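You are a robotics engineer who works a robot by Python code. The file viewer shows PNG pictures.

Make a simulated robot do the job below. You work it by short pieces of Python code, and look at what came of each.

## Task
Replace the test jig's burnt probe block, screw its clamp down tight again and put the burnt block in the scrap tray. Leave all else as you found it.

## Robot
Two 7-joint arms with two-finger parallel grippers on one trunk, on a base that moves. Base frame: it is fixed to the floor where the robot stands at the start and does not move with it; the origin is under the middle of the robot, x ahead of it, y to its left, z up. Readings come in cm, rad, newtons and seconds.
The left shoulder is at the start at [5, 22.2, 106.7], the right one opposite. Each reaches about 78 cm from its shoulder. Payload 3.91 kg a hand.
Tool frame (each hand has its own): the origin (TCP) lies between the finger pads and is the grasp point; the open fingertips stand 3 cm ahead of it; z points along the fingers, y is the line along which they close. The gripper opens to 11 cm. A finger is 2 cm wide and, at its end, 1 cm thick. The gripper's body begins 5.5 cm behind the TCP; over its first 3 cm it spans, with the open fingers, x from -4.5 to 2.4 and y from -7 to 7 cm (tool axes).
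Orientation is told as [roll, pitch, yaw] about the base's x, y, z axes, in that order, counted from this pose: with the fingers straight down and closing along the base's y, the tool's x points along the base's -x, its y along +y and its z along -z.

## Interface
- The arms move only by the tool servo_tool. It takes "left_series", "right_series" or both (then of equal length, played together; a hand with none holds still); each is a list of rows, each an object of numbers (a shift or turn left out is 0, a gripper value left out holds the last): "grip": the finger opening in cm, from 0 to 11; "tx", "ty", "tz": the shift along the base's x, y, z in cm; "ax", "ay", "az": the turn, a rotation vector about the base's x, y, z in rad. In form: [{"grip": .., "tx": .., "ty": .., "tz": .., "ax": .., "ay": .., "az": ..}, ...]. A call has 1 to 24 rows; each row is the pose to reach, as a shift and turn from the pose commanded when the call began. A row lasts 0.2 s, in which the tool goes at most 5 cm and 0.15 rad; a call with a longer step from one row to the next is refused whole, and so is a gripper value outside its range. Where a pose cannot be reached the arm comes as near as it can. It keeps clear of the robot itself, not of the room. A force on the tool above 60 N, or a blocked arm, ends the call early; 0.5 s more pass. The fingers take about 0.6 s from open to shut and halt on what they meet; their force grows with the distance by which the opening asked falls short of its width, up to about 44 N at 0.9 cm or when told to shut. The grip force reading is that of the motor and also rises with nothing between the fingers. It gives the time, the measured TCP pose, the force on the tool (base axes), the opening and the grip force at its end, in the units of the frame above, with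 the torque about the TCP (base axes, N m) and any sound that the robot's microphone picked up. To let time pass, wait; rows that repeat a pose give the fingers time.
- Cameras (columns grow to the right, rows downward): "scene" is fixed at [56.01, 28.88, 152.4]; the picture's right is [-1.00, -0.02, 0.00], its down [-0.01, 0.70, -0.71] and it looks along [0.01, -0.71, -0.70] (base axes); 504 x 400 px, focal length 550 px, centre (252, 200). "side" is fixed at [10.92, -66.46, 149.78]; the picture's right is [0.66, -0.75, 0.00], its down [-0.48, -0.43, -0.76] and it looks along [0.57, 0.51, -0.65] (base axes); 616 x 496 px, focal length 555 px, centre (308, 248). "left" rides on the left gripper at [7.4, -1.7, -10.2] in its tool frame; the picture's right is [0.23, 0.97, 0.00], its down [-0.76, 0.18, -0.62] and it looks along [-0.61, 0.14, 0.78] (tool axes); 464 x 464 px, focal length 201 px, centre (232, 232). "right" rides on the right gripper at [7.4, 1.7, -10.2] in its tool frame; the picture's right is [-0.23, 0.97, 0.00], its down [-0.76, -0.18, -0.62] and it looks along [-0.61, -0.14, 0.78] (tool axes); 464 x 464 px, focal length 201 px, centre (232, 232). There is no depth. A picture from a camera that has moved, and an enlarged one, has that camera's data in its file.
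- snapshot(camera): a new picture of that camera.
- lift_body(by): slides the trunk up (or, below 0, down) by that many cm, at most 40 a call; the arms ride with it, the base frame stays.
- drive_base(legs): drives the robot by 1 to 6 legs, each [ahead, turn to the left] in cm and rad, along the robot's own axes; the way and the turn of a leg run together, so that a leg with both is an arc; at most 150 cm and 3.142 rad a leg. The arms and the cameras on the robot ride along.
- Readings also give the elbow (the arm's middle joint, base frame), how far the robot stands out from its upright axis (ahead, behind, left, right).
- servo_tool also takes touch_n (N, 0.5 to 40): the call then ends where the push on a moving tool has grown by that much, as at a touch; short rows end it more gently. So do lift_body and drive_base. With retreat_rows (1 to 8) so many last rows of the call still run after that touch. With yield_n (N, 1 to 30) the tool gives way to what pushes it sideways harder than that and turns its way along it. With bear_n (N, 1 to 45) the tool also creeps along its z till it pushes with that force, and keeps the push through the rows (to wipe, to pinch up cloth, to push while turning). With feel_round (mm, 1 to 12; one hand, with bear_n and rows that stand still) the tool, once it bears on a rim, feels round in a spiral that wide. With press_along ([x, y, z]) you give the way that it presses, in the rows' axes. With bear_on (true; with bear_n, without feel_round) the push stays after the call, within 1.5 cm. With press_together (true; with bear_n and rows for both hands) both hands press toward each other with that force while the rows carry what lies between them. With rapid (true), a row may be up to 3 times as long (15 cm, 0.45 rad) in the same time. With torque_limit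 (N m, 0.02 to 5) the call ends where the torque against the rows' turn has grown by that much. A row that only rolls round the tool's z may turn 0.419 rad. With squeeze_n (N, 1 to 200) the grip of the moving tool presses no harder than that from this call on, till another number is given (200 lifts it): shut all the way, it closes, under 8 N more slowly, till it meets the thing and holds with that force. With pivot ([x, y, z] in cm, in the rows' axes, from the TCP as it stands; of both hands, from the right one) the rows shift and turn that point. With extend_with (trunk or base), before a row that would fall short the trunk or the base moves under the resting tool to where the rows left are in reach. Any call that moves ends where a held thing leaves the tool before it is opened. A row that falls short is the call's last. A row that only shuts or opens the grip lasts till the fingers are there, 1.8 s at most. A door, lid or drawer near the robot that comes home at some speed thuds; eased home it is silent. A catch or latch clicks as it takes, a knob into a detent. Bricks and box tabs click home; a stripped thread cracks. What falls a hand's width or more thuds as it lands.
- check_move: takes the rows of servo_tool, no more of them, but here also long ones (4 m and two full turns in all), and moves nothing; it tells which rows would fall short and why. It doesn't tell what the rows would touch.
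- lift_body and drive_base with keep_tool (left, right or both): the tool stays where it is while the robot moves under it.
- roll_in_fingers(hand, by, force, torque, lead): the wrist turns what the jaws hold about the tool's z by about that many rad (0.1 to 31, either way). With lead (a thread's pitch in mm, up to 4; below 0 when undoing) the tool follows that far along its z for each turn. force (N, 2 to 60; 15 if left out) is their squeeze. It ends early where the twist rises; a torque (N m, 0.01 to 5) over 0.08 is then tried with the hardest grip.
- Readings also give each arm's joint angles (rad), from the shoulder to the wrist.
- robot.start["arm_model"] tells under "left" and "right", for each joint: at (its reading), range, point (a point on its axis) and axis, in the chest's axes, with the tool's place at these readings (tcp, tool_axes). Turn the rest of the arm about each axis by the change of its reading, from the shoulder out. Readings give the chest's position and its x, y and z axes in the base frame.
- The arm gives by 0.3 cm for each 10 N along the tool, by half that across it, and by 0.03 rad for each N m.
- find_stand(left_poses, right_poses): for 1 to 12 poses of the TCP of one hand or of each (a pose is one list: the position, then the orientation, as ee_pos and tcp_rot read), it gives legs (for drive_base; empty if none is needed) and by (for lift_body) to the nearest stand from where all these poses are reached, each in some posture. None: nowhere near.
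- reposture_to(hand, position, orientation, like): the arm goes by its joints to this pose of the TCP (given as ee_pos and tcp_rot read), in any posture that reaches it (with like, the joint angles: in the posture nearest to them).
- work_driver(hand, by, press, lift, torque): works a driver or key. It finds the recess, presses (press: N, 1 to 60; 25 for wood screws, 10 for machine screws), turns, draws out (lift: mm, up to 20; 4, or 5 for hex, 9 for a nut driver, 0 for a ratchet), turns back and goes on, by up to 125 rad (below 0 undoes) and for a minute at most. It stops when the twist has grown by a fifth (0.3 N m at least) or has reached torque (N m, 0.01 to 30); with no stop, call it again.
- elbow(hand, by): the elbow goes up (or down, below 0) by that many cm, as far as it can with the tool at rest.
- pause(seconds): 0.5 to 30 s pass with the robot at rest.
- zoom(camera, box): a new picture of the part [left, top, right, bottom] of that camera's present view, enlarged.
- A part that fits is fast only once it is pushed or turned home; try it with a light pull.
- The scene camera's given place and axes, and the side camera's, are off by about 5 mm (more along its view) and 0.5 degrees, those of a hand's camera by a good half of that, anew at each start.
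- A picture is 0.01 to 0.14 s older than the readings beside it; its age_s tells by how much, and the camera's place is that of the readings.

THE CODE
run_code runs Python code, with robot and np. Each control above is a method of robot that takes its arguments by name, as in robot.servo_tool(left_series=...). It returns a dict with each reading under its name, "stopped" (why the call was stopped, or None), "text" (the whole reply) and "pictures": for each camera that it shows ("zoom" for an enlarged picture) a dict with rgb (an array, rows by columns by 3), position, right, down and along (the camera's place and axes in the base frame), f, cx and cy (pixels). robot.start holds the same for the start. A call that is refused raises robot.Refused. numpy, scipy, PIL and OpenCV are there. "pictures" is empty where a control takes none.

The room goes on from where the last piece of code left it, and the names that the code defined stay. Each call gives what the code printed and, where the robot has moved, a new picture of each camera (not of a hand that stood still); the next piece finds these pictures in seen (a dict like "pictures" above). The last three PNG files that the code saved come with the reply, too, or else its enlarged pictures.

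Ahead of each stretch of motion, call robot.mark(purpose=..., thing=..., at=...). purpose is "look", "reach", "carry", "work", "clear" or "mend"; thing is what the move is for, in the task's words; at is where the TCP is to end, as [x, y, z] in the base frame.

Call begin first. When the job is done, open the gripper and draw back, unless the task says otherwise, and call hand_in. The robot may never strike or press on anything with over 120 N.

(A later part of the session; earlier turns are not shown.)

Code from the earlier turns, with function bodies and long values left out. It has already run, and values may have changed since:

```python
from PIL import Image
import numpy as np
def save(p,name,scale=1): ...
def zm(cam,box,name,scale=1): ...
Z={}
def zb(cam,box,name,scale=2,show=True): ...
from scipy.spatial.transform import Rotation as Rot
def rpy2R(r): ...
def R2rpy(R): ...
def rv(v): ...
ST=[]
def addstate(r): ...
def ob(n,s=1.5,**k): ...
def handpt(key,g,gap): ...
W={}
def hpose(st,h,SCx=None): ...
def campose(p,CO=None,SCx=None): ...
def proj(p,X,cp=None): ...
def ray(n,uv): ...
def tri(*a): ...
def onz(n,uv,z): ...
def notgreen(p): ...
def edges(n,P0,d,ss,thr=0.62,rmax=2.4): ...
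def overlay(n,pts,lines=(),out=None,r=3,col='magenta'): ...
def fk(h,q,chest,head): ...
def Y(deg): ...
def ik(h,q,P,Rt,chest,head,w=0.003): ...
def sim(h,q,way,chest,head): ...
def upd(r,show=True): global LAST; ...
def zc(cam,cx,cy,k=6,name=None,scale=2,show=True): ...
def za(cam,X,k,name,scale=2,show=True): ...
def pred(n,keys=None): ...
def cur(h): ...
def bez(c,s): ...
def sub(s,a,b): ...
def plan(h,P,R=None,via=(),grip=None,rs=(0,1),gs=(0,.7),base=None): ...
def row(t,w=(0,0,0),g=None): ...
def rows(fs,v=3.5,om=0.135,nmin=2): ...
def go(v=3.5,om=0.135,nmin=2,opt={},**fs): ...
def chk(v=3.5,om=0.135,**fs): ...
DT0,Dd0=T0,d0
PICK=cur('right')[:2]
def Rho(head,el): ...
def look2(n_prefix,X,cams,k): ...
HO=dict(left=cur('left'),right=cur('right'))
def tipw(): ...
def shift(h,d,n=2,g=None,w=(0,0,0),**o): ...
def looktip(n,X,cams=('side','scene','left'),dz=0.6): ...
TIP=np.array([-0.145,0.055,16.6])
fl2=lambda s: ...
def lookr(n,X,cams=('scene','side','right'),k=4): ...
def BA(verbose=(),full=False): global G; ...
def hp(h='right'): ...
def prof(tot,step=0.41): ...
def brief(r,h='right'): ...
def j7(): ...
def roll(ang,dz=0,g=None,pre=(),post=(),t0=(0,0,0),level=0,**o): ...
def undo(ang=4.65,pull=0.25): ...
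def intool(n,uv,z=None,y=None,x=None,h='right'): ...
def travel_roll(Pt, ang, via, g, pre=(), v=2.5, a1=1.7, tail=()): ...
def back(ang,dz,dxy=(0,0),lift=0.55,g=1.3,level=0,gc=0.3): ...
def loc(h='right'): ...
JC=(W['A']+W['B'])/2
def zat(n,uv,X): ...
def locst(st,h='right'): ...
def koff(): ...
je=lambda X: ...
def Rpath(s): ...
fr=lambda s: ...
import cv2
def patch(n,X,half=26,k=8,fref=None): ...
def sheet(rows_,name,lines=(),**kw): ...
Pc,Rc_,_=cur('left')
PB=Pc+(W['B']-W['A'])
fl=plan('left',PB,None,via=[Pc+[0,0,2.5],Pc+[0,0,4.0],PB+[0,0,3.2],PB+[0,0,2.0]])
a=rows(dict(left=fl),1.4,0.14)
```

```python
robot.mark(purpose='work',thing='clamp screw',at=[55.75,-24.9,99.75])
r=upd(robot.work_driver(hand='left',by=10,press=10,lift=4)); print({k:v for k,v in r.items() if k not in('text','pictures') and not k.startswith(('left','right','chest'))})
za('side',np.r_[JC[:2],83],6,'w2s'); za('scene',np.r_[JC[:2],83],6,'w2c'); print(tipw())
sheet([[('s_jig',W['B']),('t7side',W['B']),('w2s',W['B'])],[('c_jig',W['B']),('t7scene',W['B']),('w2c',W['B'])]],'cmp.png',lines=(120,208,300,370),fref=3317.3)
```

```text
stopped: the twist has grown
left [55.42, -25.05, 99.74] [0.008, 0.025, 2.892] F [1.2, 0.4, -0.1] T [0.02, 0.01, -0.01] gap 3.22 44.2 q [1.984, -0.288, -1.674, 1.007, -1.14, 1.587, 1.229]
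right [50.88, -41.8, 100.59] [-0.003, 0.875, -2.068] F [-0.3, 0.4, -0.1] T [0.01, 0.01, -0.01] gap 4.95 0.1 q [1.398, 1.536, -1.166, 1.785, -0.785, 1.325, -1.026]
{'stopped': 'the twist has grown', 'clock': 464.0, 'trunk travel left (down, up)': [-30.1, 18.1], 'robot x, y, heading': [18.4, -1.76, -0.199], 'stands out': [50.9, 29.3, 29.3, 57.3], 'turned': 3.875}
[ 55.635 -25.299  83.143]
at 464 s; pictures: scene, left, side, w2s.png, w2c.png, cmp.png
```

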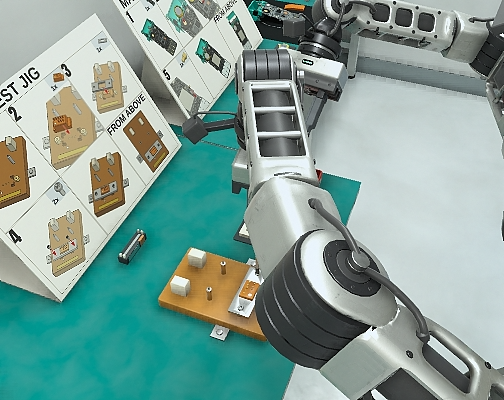

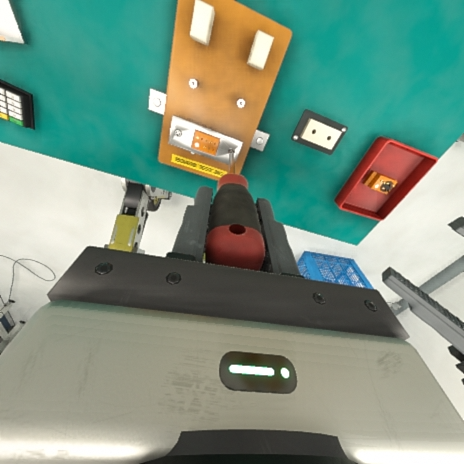

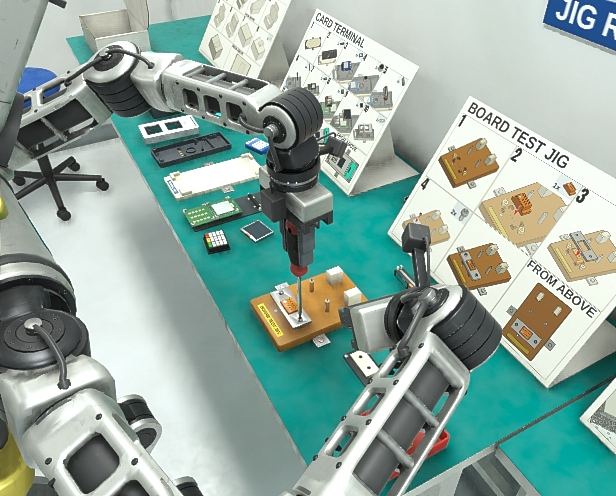

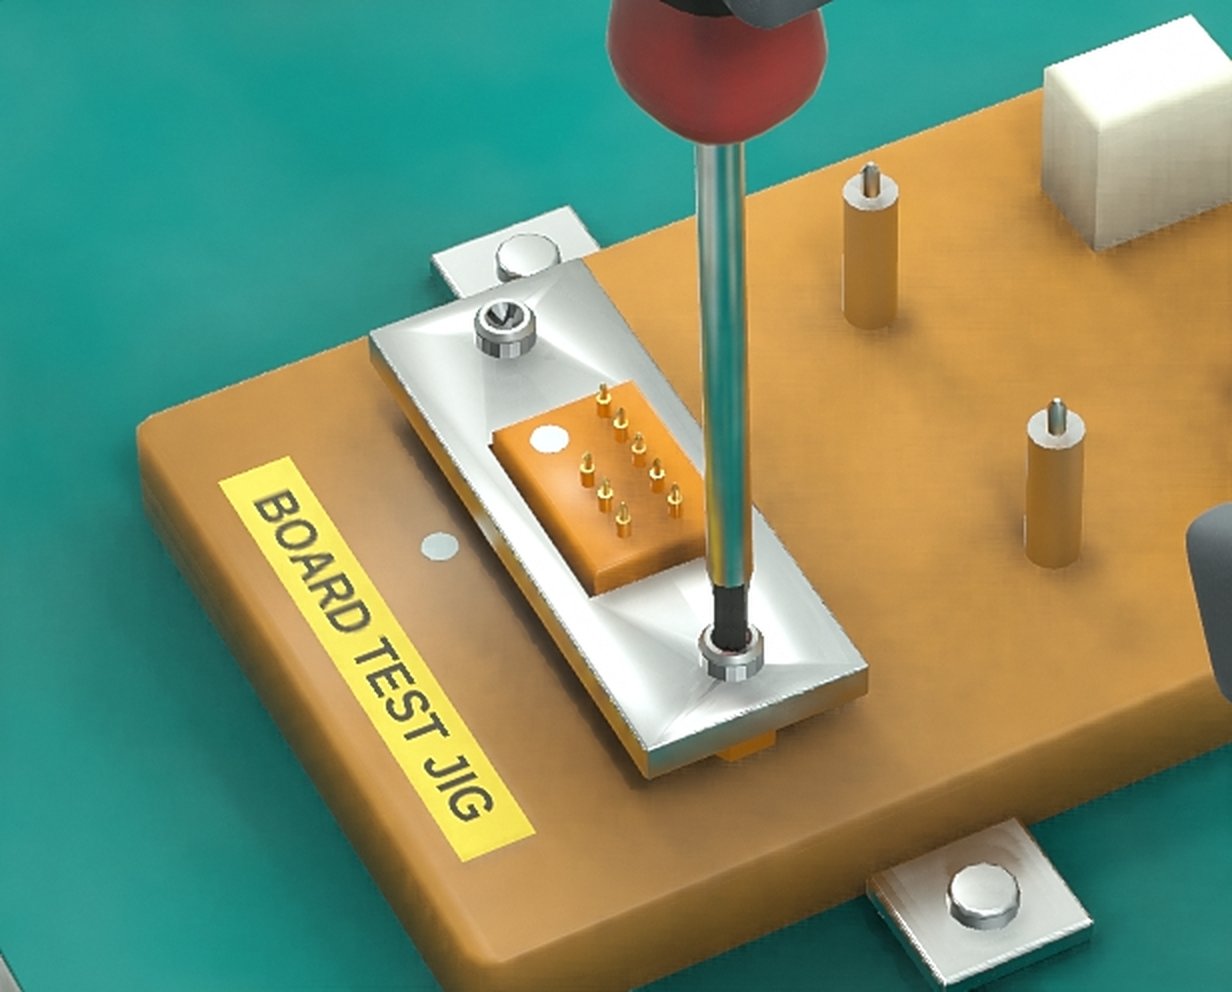

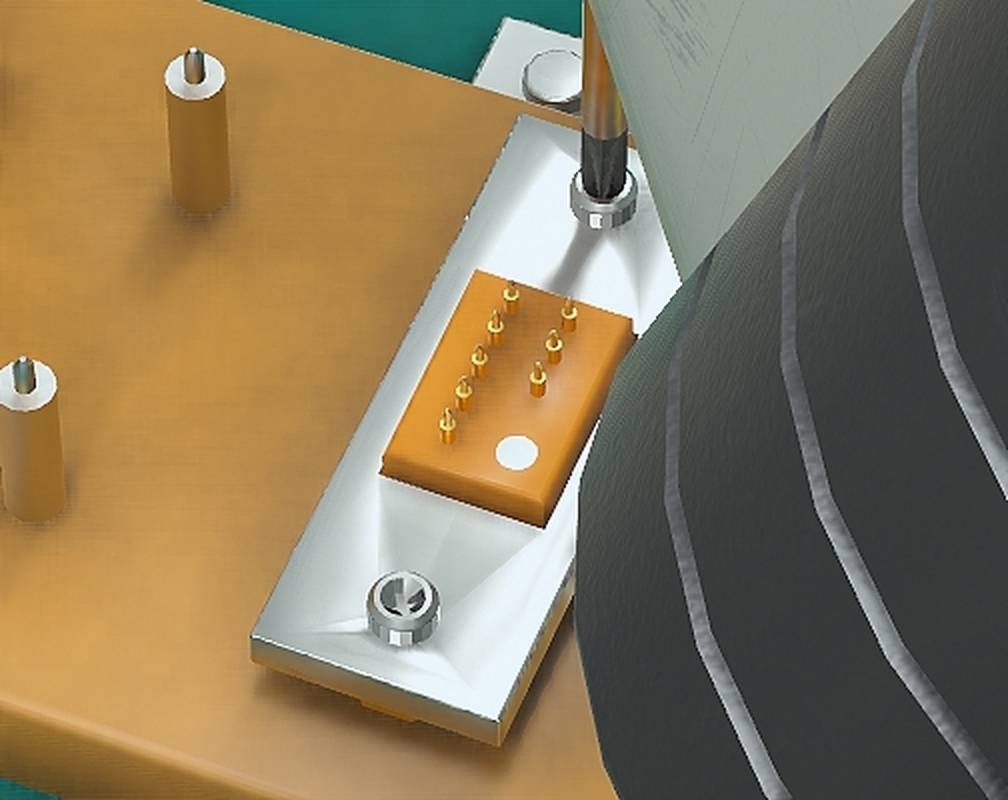

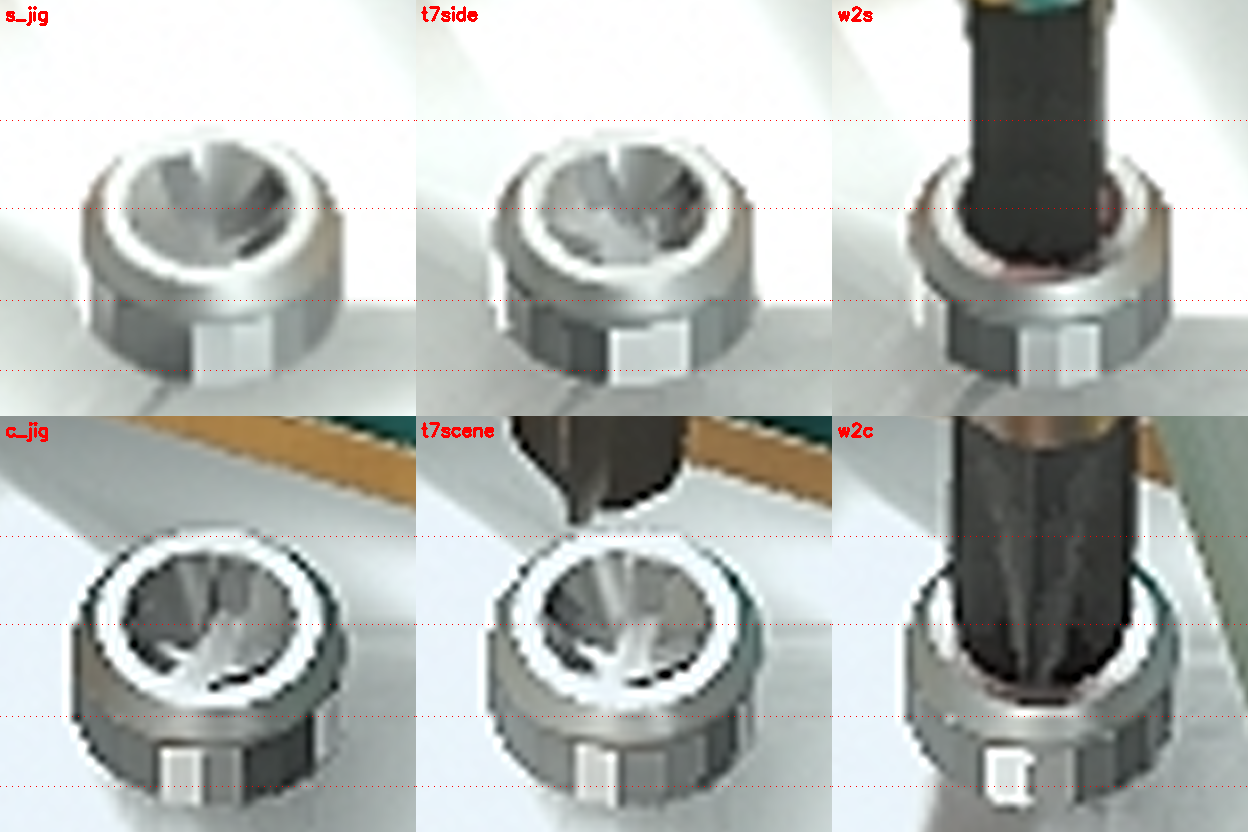

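```python
from scipy import ndimage as ndi
def rezoom(n,new):
    p=Z[n]; cam=p['cam']; b=Z['S0' if cam=='side' else 'C0']; k=p['f']/b['f']; H,Wd=np.asarray(p['rgb']).shape[:2]
    x0=b['cx']-p['cx']/k; y0_=b['cy']-p['cy']/k; box=[x0,y0_,x0+Wd/k,y0_+H/k]
    best=None
    for bx in ([round(v) for v in box],):
        q=robot.zoom(camera=cam,box=bx)['pictures']['zoom']
    q['cam']=cam;q['scale']=p['scale'];q['st']=len(ST)-1; Z[new]=q
    print(n,np.round(box,2),(p['f'],p['cx'],p['cy']),(q['f'],q['cx'],q['cy']))
olds=['s_jig','s6a','t7side','c_jig','c_jig2']
for n in olds: rezoom(n,n+'_n')
def edgeprof(n,X,rad,dz,angs,span=1.6):
    p=Z[n]; g=np.asarray(p['rgb']).astype(float).mean(2)
    pts=np.array([X+[rad*np.cos(t),rad*np.sin(t),dz] for t in angs]); uv=proj(p,pts)/p['scale']-.5
    d=np.linspace(-span,span,33)
    return d,np.array([ndi.map_coordinates(g,[uv[:,1]+k,uv[:,0]],order=1) for k in d])
import matplotlib; matplotlib.use('Agg')
```

```text
s_jig [246.01 263.93 348.   346.06] (3352.5, 374.4, -96.2) (3352.5, 374.4, -96.2)
s6a [264.96 266.01 368.04 349.  ] (3317.3, 257.2, -107.6) (3317.3, 257.2, -107.6)
t7side [248.96 277.   352.04 360.  ] (3317.3, 352.8, -173.3) (3317.3, 352.8, -173.3)
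c_jig [209.79 258.01 294.21 325.01] (3280.6, 252.0, -346.3) (3280.6, 252.0, -346.3)
c_jig2 [153.   244.67 237.   311.33] (3297.0, 594.0, -268.0) (3297.0, 594.0, -268.0)
Traceback (most recent call last):
  File "code97", line 17, in <module>
    import matplotlib; matplotlib.use('Agg')
    ^^^^^^^^^^^^^^^^^
ModuleNotFoundError: No module named 'matplotlib'
at 464 s; pictures: 370_zoom.png, 371_zoom.png, 372_zoom.png
```

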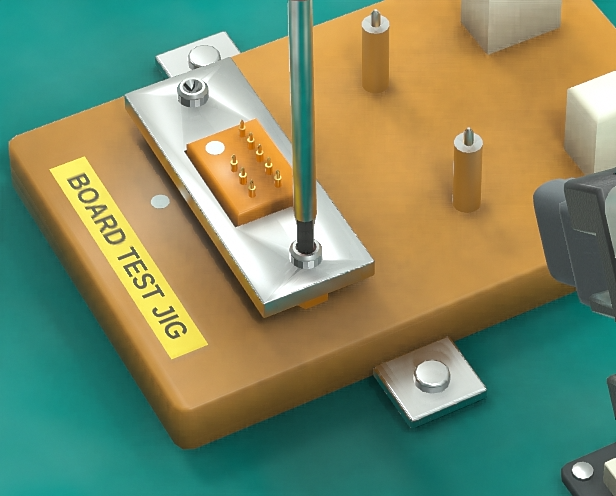

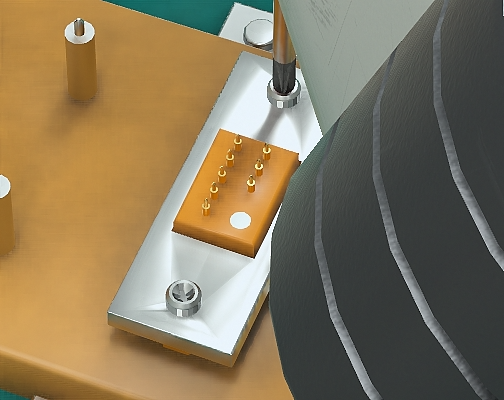

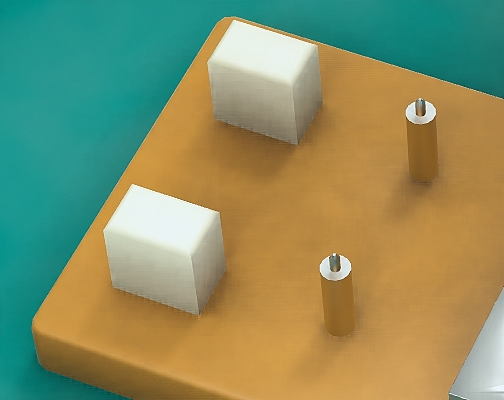

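```python
def reg(n0,n1,X,lower=False):
    p=Z[n0]; a=np.asarray(p['rgb']).astype(float).mean(2); b=np.asarray(Z[n1]['rgb']).astype(float).mean(2)
    m=np.zeros(a.shape,bool); u0=proj(p,X)/p['scale']
    for rad,dz in [(0.28,0),(0.3,0),(0.33,0),(0.36,-.03),(0.39,-.06),(0.42,-.1),(0.42,-.13)]:
        t=np.linspace(0,2*np.pi,300); uv=proj(p,X+np.c_[rad*np.cos(t),rad*np.sin(t),0*t+dz])/p['scale']
        if lower: uv=uv[uv[:,1]>u0[1]+2]
        m[uv[:,1].astype(int),uv[:,0].astype(int)]=True
    ga=ndi.gaussian_filter(a,0.9,order=(1,0)); gb=ndi.gaussian_filter(b,0.9,order=(1,0))
    yy,xx=np.nonzero(m); best=[]
    for dy in np.arange(-1.6,1.61,.04):
        for dx in np.arange(-.6,.61,.1):
            va=ndi.map_coordinates(ga,[yy-dy/2,xx-dx/2],order=3,prefilter=False); vb=ndi.map_coordinates(gb,[yy+dy/2,xx+dx/2],order=3,prefilter=False)
            best.append((np.corrcoef(va,vb)[0,1],dx,dy))
    c,dx,dy=max(best); ppr=((proj(p,X+[0,0,-.08/2/np.pi])-proj(p,X))/p['scale'])[1]
    return round(c,3),round(dx,2),round(dy,2),'rad deeper',round(dy/ppr,2)
for n in olds[:4]:
    print(n,'A',reg(n,n+'_n',W['A']),'A low',reg(n,n+'_n',W['A'],True)[-1],'B low',reg(n,n+'_n',W['B'],True))
print('check B before driver',reg('tAside','w1s',W['A'],True))
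sheet([[(n,W['A']) for n in olds[:4]],[(n+'_n',W['A']) for n in olds[:4]]],'cmp.png',lines=(120,208,300,370),fref=3317.3)
```

```text
s_jig A (np.float64(0.911), np.float64(-0.0), np.float64(0.08), 'rad deeper', np.float64(0.25)) A low 0.25 B low (np.float64(0.681), np.float64(0.4), np.float64(1.32), 'rad deeper', np.float64(4.06))
s6a A (np.float64(0.898), np.float64(-0.0), np.float64(0.04), 'rad deeper', np.float64(0.13)) A low 0.13 B low (np.float64(0.657), np.float64(0.1), np.float64(0.48), 'rad deeper', np.float64(1.49))
t7side A (np.float64(0.943), np.float64(-0.1), np.float64(0.16), 'rad deeper', np.float64(0.5)) A low 0.5 B low (np.float64(0.654), np.float64(0.4), np.float64(0.68), 'rad deeper', np.float64(2.11))
c_jig A (np.float64(0.83), np.float64(-0.1), np.float64(0.24), 'rad deeper', np.float64(0.81)) A low 0.41 B low (np.float64(0.484), np.float64(-0.6), np.float64(1.6), 'rad deeper', np.float64(5.31))
check B before driver (np.float64(0.166), np.float64(-0.6), np.float64(1.6), 'rad deeper', np.float64(5.01))
at 464 s; pictures: cmp.png
```

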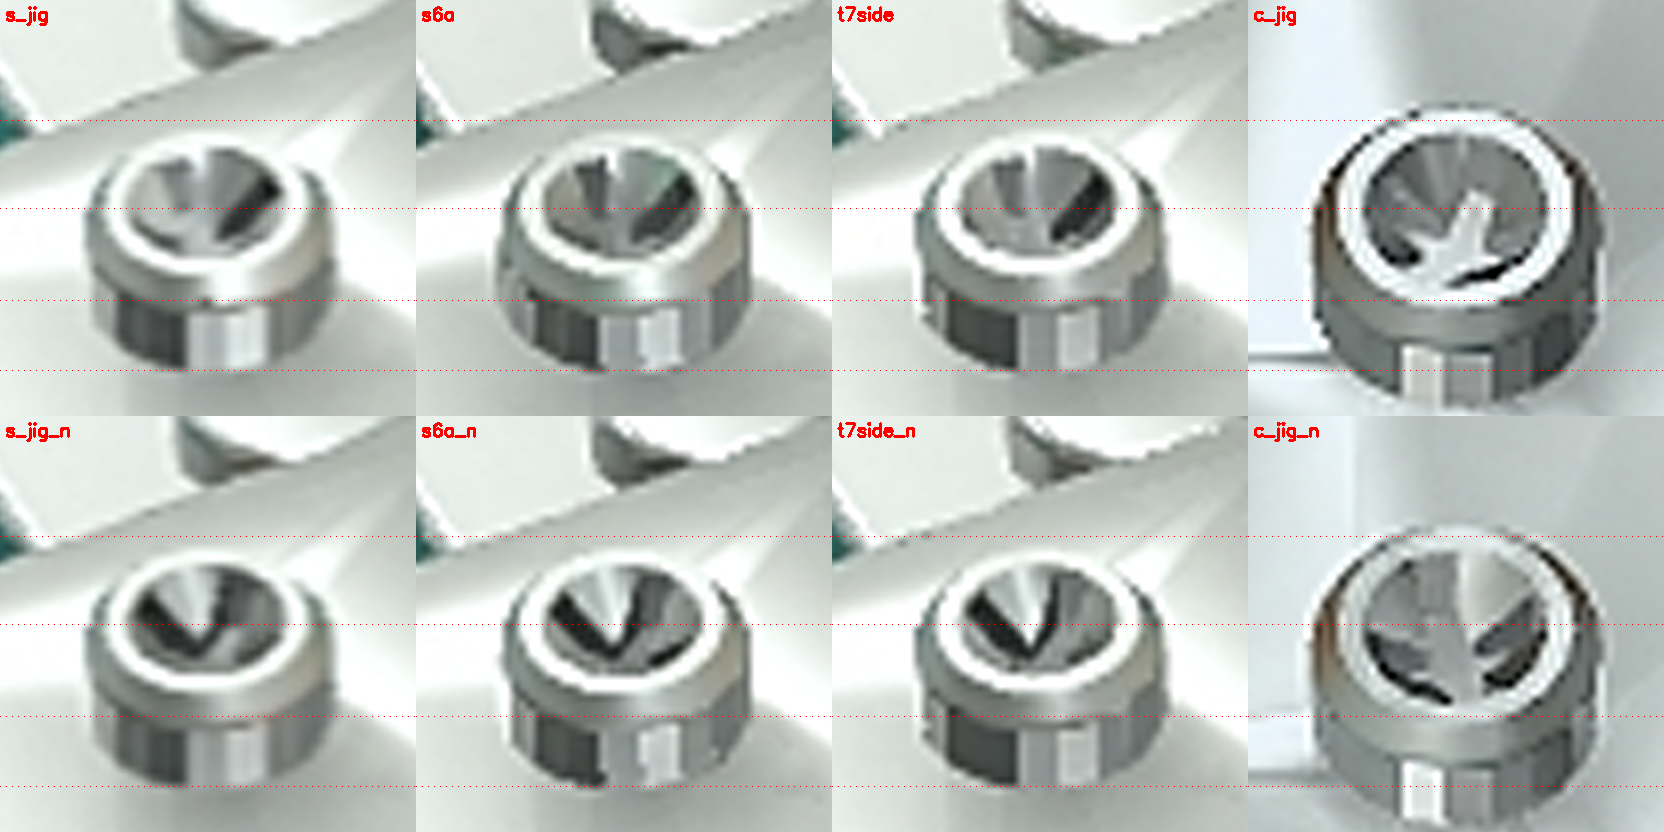

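```python
robot.mark(purpose='clear',thing='clamp screw',at=[55.4,-25.05,101.0])
zl=cur('left')[1][:,2]
r=shift('left',-1.25*zl,3)
for n in olds[:4]: rezoom(n,n+'_n')
rezoom('t7scene','t7scene_n')
for n in olds[:4]+['t7scene']:
    print(n,'B',[x if isinstance(x,str) else float(x) for x in reg(n,n+'_n',W['B'])],'B low',reg(n,n+'_n',W['B'],True)[-1])
for n in olds[:4]: print(n,'A',reg(n,n+'_n',W['A'])[-1])
sheet([[(n,W['B']) for n in olds[:4]],[(n+'_n',W['B']) for n in olds[:4]]],'cmp.png',lines=(120,208,300,370),fref=3317.3)
Image.fromarray(np.hstack([np.asarray(Z[n]['rgb']).astype(np.uint8)[90:430,100:440] for n in('s_jig','s_jig_n')])).resize((1700,850),Image.LANCZOS).save('ba.png')
```

```text
stopped: None
left [55.5, -24.9, 100.96] [0.008, 0.025, 2.89] F [0.2, -0.1, -1.5] T [0.03, -0.03, -0.03] gap 3.22 44.2 q [2.004, -0.293, -1.658, 0.983, -1.131, 1.611, 1.216]
right [50.89, -41.79, 100.59] [-0.003, 0.875, -2.068] F [-0.2, 0.2, 0.0] T [-0.02, -0.03, 0.01] gap 4.95 0.0 q [1.398, 1.536, -1.166, 1.785, -0.785, 1.325, -1.026]
s_jig [246.01 263.93 348.   346.06] (3352.5, 374.4, -96.2) (3352.5, 374.4, -96.2)
s6a [264.96 266.01 368.04 349.  ] (3317.3, 257.2, -107.6) (3317.3, 257.2, -107.6)
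t7side [248.96 277.   352.04 360.  ] (3317.3, 352.8, -173.3) (3317.3, 352.8, -173.3)
c_jig [209.79 258.01 294.21 325.01] (3280.6, 252.0, -346.3) (3280.6, 252.0, -346.3)
t7scene [214.8  238.99 299.22 305.99] (3280.6, 222.1, -232.8) (3280.6, 222.1, -232.8)
s_jig B [0.945, -0.2, 0.04, 'rad deeper', 0.12] B low 0.25
s6a B [0.911, -0.0, 0.04, 'rad deeper', 0.12] B low 0.0
t7side B [0.918, -0.0, 0.16, 'rad deeper', 0.5] B low 0.62
c_jig B [0.931, -0.0, 0.2, 'rad deeper', 0.66] B low 0.53
t7scene B [0.961, -0.0, 0.16, 'rad deeper', 0.53] B low 0.4
s_jig A 0.37
s6a A 0.25
t7side A 0.5
c_jig A 0.68
at 465 s; pictures: scene, left, side, cmp.png, ba.png
```

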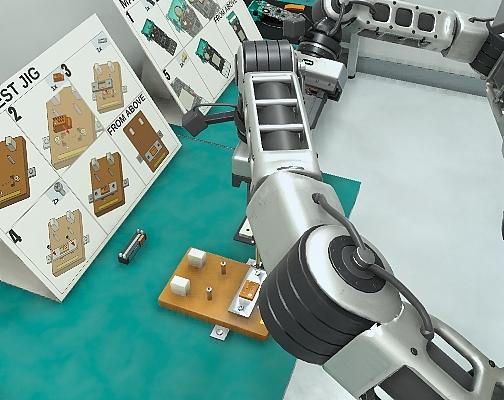

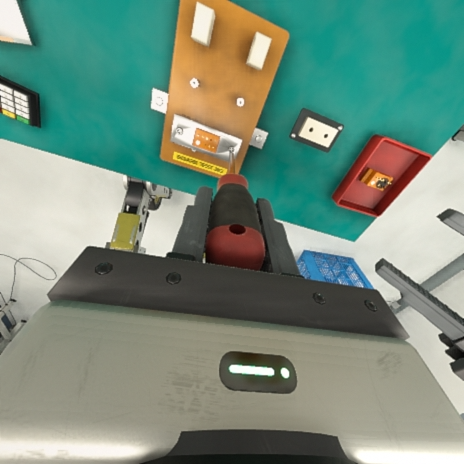

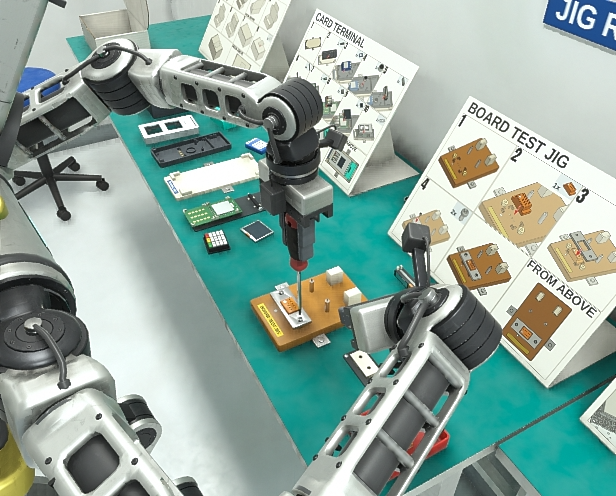

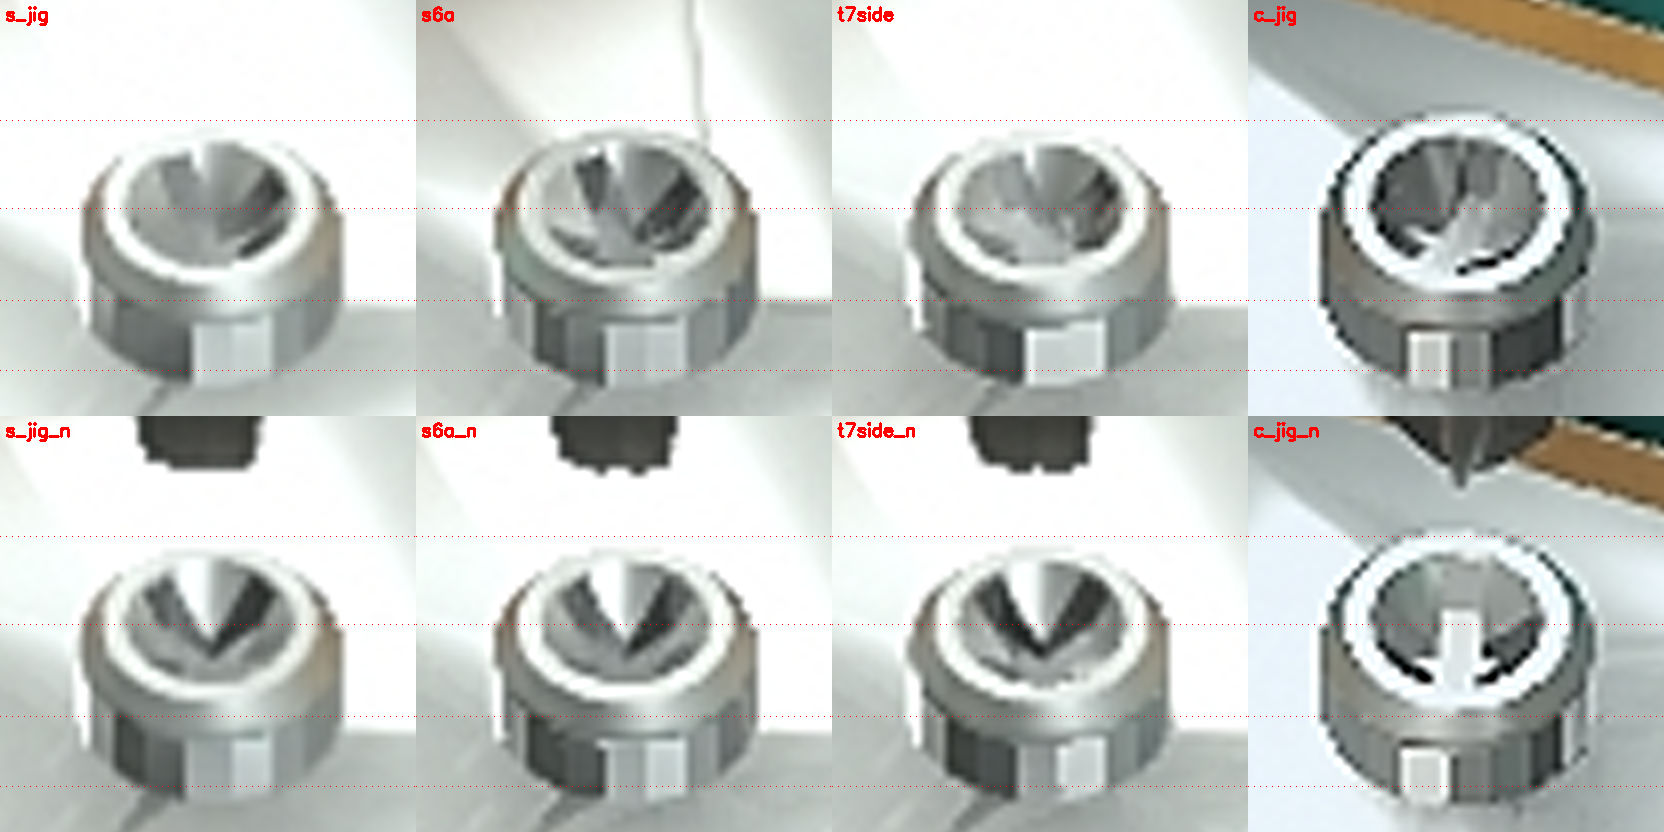

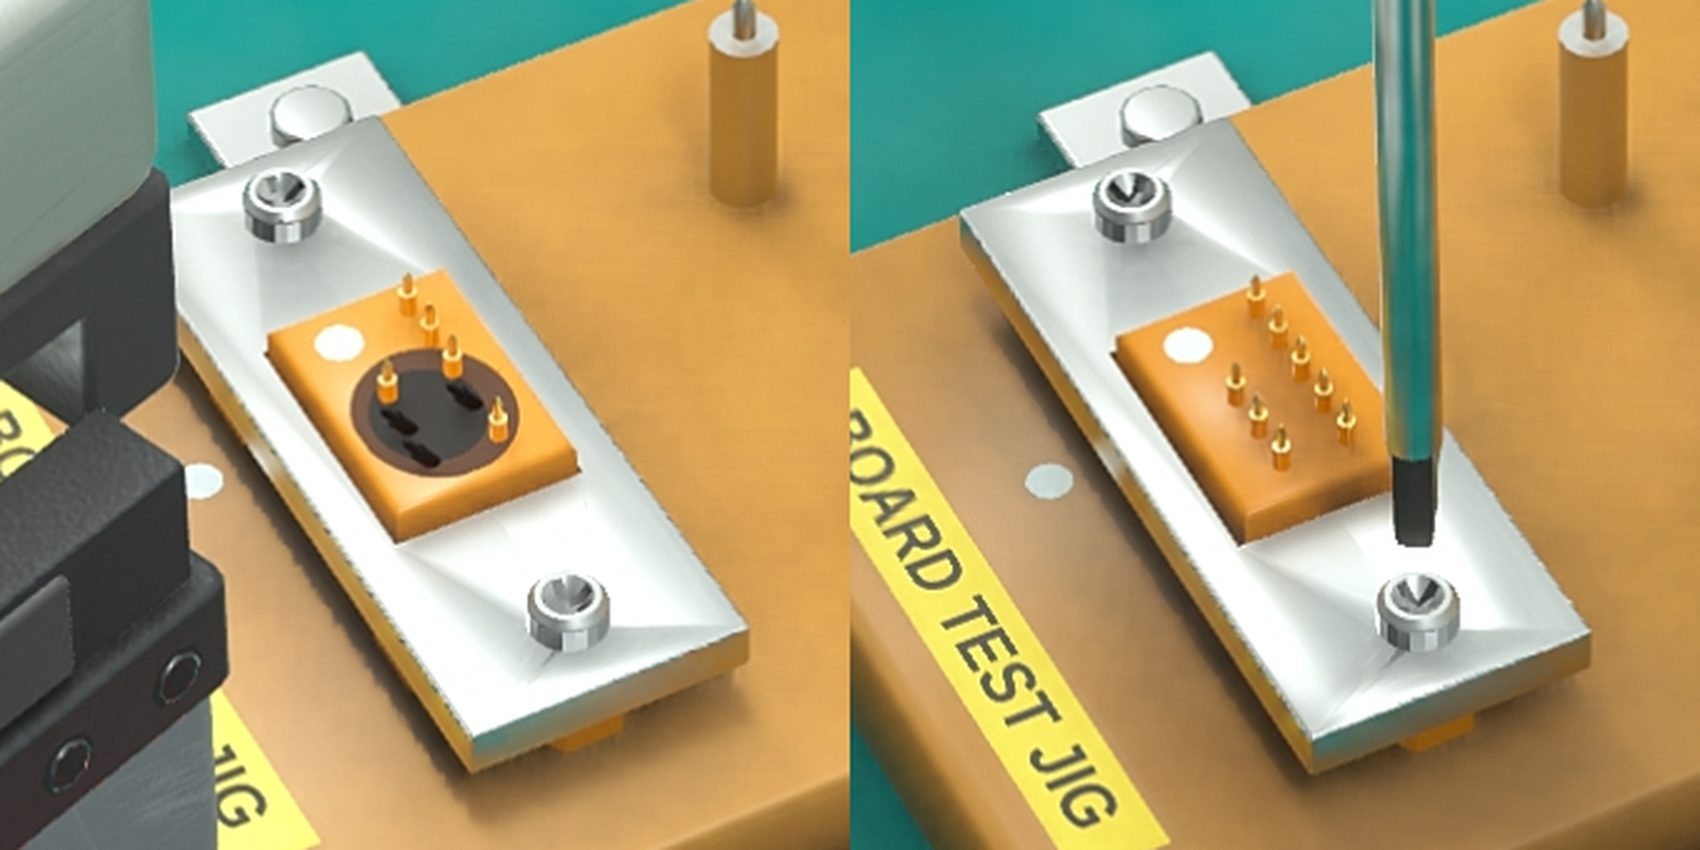

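```python
Pc,Rc_,_=cur('left'); Ph,Rh,_=HO['left']
e0=R2rpy(Rc_); e1=R2rpy(Rh); print(e0,e1)
e0=np.array(e0); e1=np.array(e1)
def Rl_(s):
    k=sub(s,.08,1); return rpy2R([e0[0]+(e1[0]-e0[0])*s,e0[1]+(e1[1]-e0[1])*k,e0[2]+(e1[2]-e0[2])*s])
fl=lambda s:(bez([Pc,Pc+[0,0,4.0],Ph],s)-Pc,Rot.from_matrix(Rl_(s)@Rc_.T).as_rotvec(),None)
for s in np.linspace(0,1,11): print(round(s,1),Pc+fl(s)[0],Pc+fl(s)[0]+Rl_(s)@TIP)
a=rows(dict(left=fl),3.0,0.14); print(len(a['left_series']),robot.check_move(**a)['text'])
print([(k_,p['cam'],p['st']) for k_,p in Z.items() if 3<=p.get('st',0)<=9])
for i in range(3,10): print(i,ST[i]['left'][0],ST[i]['left'][2],ST[i]['right'][0],ST[i]['right'][2])
```

```text
[0.008 0.025 2.89 ] [0.007 0.705 1.091]
0.0 [ 55.5  -24.9  100.96] [ 55.715 -25.149  84.363]
0.1 [ 55.539 -24.855 101.697] [ 55.929 -25.239  85.106]
0.2 [ 55.655 -24.72  102.31 ] [ 56.973 -25.869  85.801]
0.3 [ 55.849 -24.494 102.797] [ 57.795 -26.723  86.462]
0.4 [ 56.121 -24.178 103.158] [ 58.314 -27.708  87.086]
0.5 [ 56.47  -23.772 103.395] [ 58.477 -28.71   87.673]
0.6 [ 56.897 -23.276 103.506] [ 58.262 -29.607  88.221]
0.7 [ 57.401 -22.69  103.493] [ 57.679 -30.272  88.727]
0.8 [ 57.983 -22.014 103.354] [ 56.774 -30.585  89.188]
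0.9 [ 58.643 -21.247 103.089] [ 55.619 -30.441  89.602]
1.0 [ 59.38 -20.39 102.7 ] [ 54.314 -29.755  89.964]
16 every row is in reach
[('c3', 'scene', 4), ('r3', 'right', 4), ('h4right', 'right', 5), ('h4left', 'left', 5), ('h4side', 'side', 5), ('l5a', 'left', 6), ('l5b', 'left', 7), ('l5c', 'left', 8), ('s6a', 'side', 8), ('r6a', 'right', 8), ('s6b', 'side', 8), ('t7side', 'side', 9), ('t7right', 'right', 9), ('t7left', 'left', 9), ('t7scene', 'scene', 9)]
3 [ 51.78  -7.79 101.47] 10.99 [ 68.75 -45.78  83.33] 4.99
4 [ 51.78  -7.78 101.48] 10.99 [ 68.76 -45.76  83.38] 2.6
5 [ 62.35 -15.08 109.79] 4.99 [ 57.22 -24.31 100.47] 2.6
6 [ 59.34 -20.37 102.73] 4.99 [ 57.22 -24.35 100.46] 2.6
7 [ 59.38 -20.39 102.7 ] 3.25 [ 57.2  -24.35 100.46] 2.6
8 [ 59.36 -20.4  102.68] 3.25 [ 50.8  -41.9  100.49] 5.05
9 [ 55.82 -25.07 101.05] 3.25 [ 50.84 -41.86 100.5 ] 5.05
at 465 s; pictures: scene, side
```

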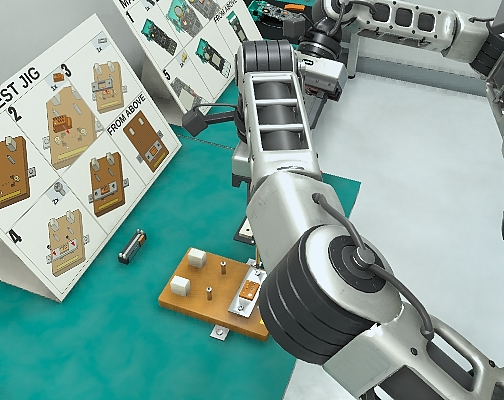

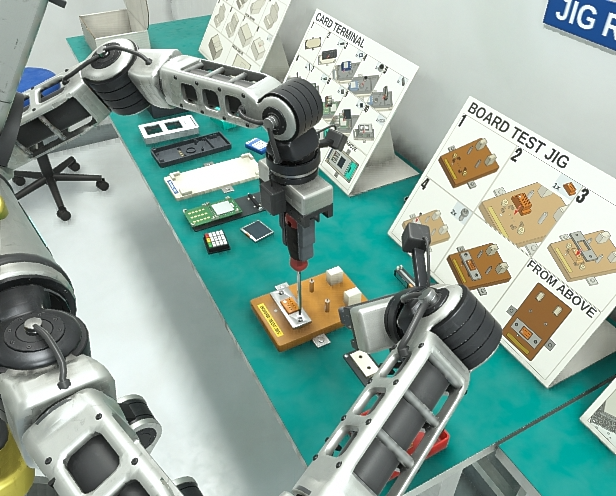

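```python
robot.mark(purpose='carry',thing='screwdriver',at=list(Ph))
r=upd(robot.servo_tool(**a))
rezoom('s6b','s6b_n')
Image.fromarray(np.hstack([np.asarray(Z[n]['rgb']).astype(np.uint8) for n in('s6b','s6b_n')])).save('ho.png')
Pr,Rr_,_=HO['right']; Pq,Rq,_=cur('right'); print('wait pose in HO right frame',(Pq-Pr)@Rr_)
```

```text
stopped: None
left [59.35, -20.38, 102.76] [0.009, 0.709, 1.094] F [-0.6, 0.2, -1.1] T [0.02, 0.01, -0.01] gap 3.22 44.1 q [1.63, 0.192, -1.272, 1.337, -1.134, 1.332, -0.682]
right [50.89, -41.8, 100.58] [-0.003, 0.875, -2.068] F [0.2, 0.6, 0.0] T [0.01, 0.01, 0.01] gap 4.95 0.0 q [1.398, 1.536, -1.166, 1.785, -0.785, 1.325, -1.028]
s6b [229.01 127.98 352.01 227.01] (2780.1, 395.6, 601.1) (2780.1, 395.6, 601.1)
wait pose in HO right frame [-11.7     2.585 -14.169]
at 469 s; pictures: scene, left, side, ho.png
```

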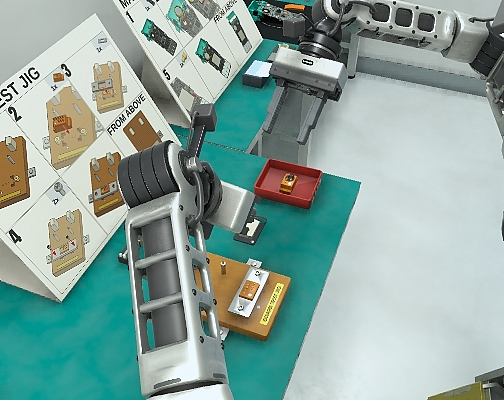

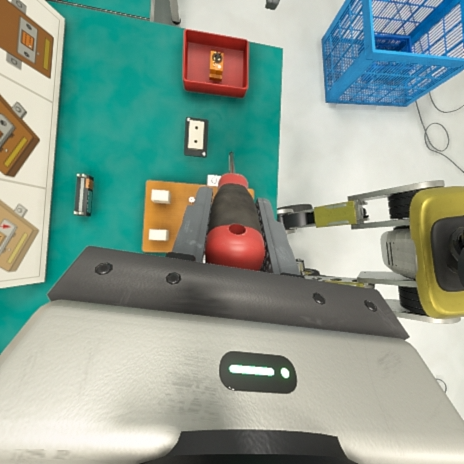

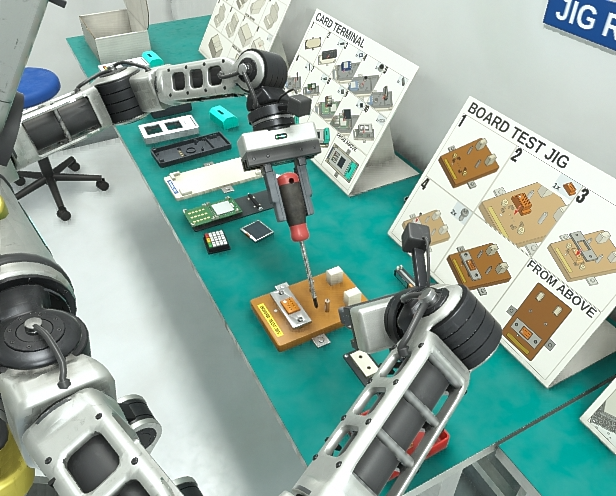

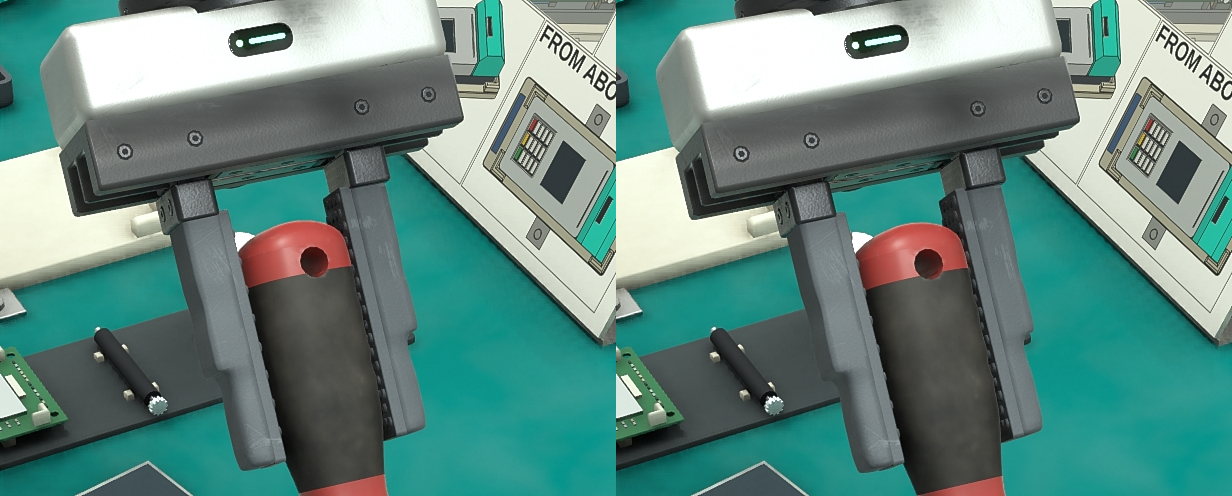

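```python
Pt=Pr+Rr_@[-0.1,0,0]
robot.mark(purpose='reach',thing='screwdriver',at=list(Pt))
fr=plan('right',Pt,Rr_,via=[Pr+Rr_@[-2,0,-11],Pr+Rr_@[-0.3,0,-7]],grip=5)
r=go(v=2.8,right=fr)
Pl,Rl2,_=cur('left'); Pq,Rq,_=cur('right'); print((Pl-Pq)@Rq,(tipw()-Pq)@Rq)
```

```text
stopped: None
left [59.52, -20.41, 102.73] [0.007, 0.709, 1.095] F [-0.8, 0.1, -0.2] T [0.05, -0.02, 0.01] gap 3.22 43.7 q [1.63, 0.19, -1.274, 1.335, -1.136, 1.332, -0.682]
right [57.19, -24.62, 100.36] [-0.01, 0.868, -2.06] F [0.6, -1.5, 0.3] T [-0.04, 0.0, -0.03] gap 4.95 0.1 q [1.464, 1.141, -1.21, 2.005, -1.122, 1.037, -0.475]
[4.918 0.1   2.138] [-11.683   0.072   2.18 ]
at 471 s; pictures: scene, right, side
```

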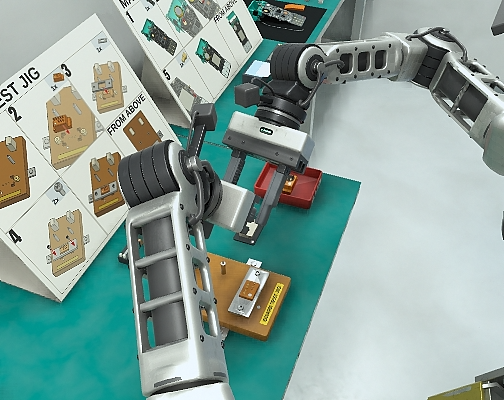

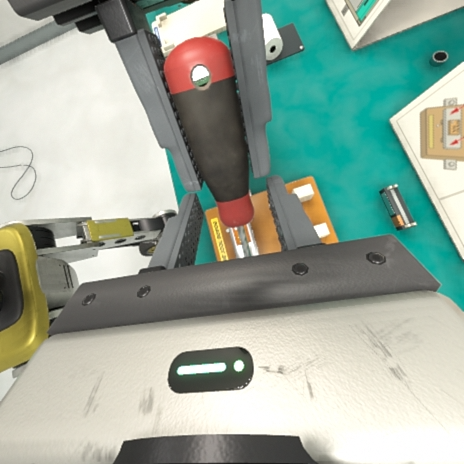

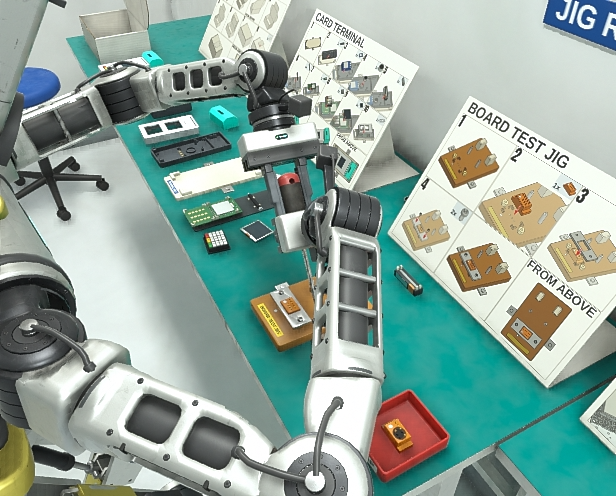

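```python
d=Rq@np.array([0.27,0.08,0.15])
r=upd(robot.servo_tool(right_series=[row(d*.6,g=4.4),row(d,g=3.6),row(d,g=0)]))
Pl,Rl2,_=cur('left'); Pq,Rq,_=cur('right'); print((Pl-Pq)@Rq,(tipw()-Pq)@Rq)
zc('right',232,170,2.5,'hb')
```

```text
stopped: None
left [59.53, -20.38, 102.72] [0.005, 0.708, 1.095] F [0.0, 2.0, -0.7] T [0.0, -0.03, -0.02] gap 3.22 44.4 q [1.63, 0.19, -1.274, 1.335, -1.136, 1.332, -0.682]
right [57.36, -24.33, 100.52] [-0.014, 0.871, -2.064] F [0.3, -0.8, 0.7] T [0.04, 0.02, 0.0] gap 2.58 44.4 q [1.468, 1.131, -1.21, 2.002, -1.126, 1.04, -0.466]
[4.585 0.07  2.03 ] [-12.015   0.118   2.037]
at 472 s; pictures: scene, right, side, hb.png
```

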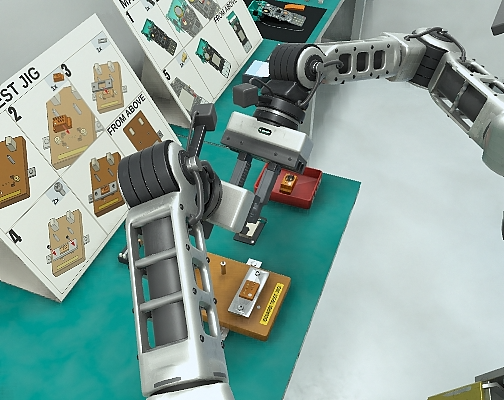

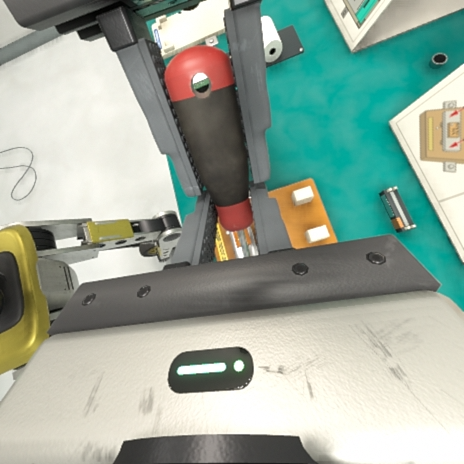

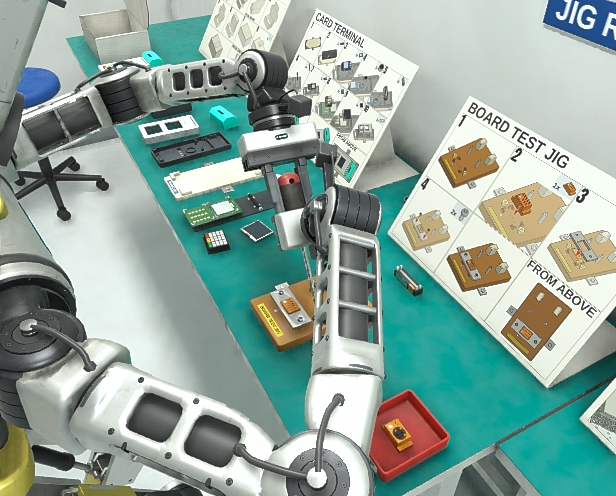

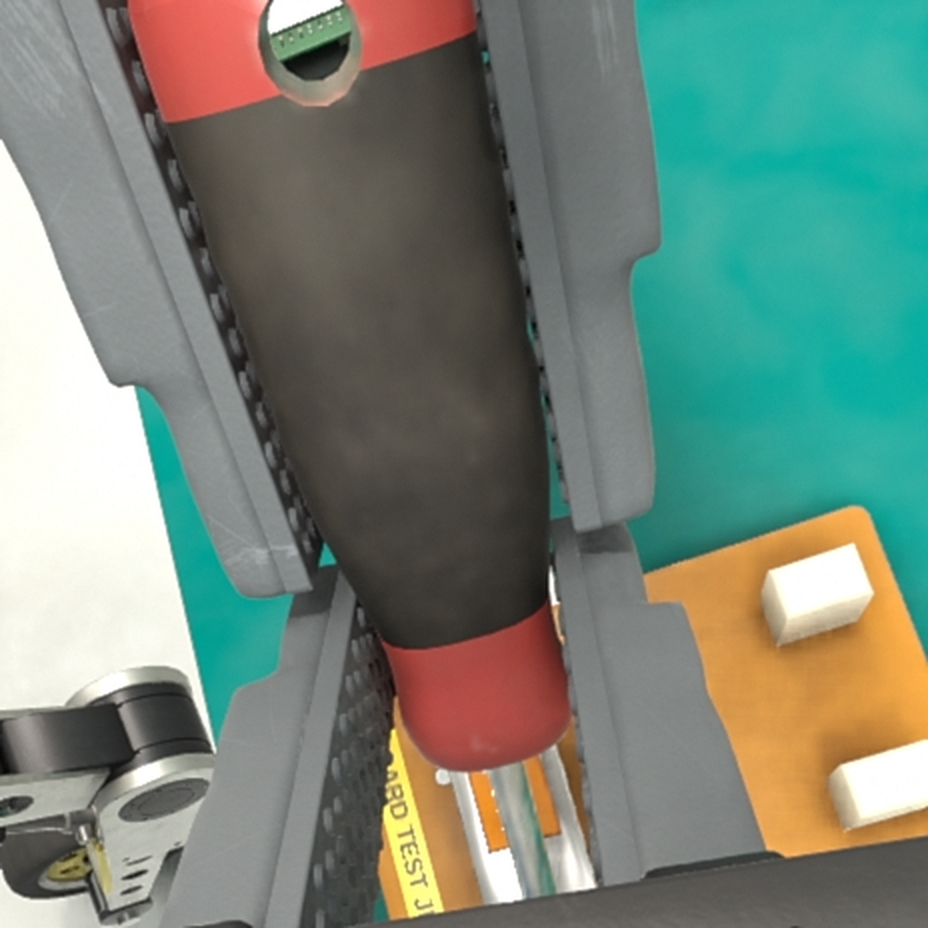

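```python
Pl,Rl2,_=cur('left'); zl=Rl2[:,2]; Prest=np.array([52.,16.,106.])
robot.mark(purpose='clear',thing='screwdriver',at=list(Pl-8*zl))
r=upd(robot.servo_tool(left_series=[row([0,0,0],g=5)]+[row(-zl*k,g=5) for k in(0.8,2.6,5,7,8)]))
assert r['stopped'] is None and r['right_finger_gap']>2.3
Pl,Rl2,_=cur('left'); Pq,Rq,_=cur('right'); Pp,Rp=PICK
Pt=Pp+[0,0,1.0]
fl=plan('left',Prest,Y(62),via=[Pl-6*zl],grip=9)
fr=plan('right',Pt,Rp,via=[(Pq+Pt)/2+[0,-4,6],Pt+[0,0,8]],rs=(0,.8))
for s in np.linspace(0,1,9):
    t,w,_=fr(s); print(Pq+t,Pq+t+rv(w)@Rq@[-12,0.1,2.04])
a=rows(dict(left=fl,right=fr),3.2,0.12); c=robot.check_move(**a); print(len(a['left_series']),c['text'])
if 'every row is in reach' in c['text']:
    robot.mark(purpose='carry',thing='screwdriver',at=list(Pp))
    r=upd(robot.servo_tool(**a))
    za('scene',Pp+[-2,-3,-2],4,'dn'); print(proj('dn',DT0),proj('dn',DT0+[0,0,1.]))
```

```text
stopped: None
left [62.0, -15.92, 108.84] [0.005, 0.708, 1.092] F [0.4, -0.1, -0.5] T [0.0, -0.03, 0.02] gap 5.03 0.1 q [1.724, 0.255, -1.197, 1.246, -1.051, 1.496, -0.731]
right [57.36, -24.3, 100.5] [-0.01, 0.87, -2.059] F [0.6, 0.2, 0.1] T [0.02, 0.03, 0.0] gap 2.58 44.3 q [1.468, 1.131, -1.21, 2.002, -1.127, 1.038, -0.464]
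[ 57.36 -24.3  100.5 ] [ 54.533 -29.794  90.012]
[ 59.486 -29.451  99.544] [ 55.887 -36.006  89.939]
[ 61.546 -33.867  98.237] [ 57.22  -41.363  89.677]
[ 63.472 -37.563  96.604] [ 58.476 -45.861  89.231]
[ 65.198 -40.554  94.668] [ 59.6   -49.503  88.605]
[ 66.656 -42.854  92.453] [ 60.536 -52.292  87.801]
[ 67.78  -44.478  89.984] [ 61.226 -54.235  86.82 ]
[ 68.504 -45.442  87.285] [ 61.802 -55.278  84.731]
[ 68.76 -45.76  84.38] [ 62.058 -55.596  81.826]
16 every row is in reach
stopped: None
left [51.8, 16.06, 105.95] [-0.003, -0.004, 1.087] F [-0.2, -0.2, 0.2] T [0.0, 0.03, -0.02] gap 9.04 0.1 q [2.068, 1.108, -1.384, 2.169, -1.002, 1.944, -0.667]
right [68.74, -45.66, 84.32] [0.003, 0.044, -2.181] F [-1.0, 0.0, -0.3] T [0.0, -0.01, 0.02] gap 2.58 43.9 q [1.487, 0.675, -1.501, 0.935, -1.6, 1.517, -0.902]
[716.244 249.825] [715.031 219.071]
at 478 s; pictures: scene, right, left, side, dn.png
```

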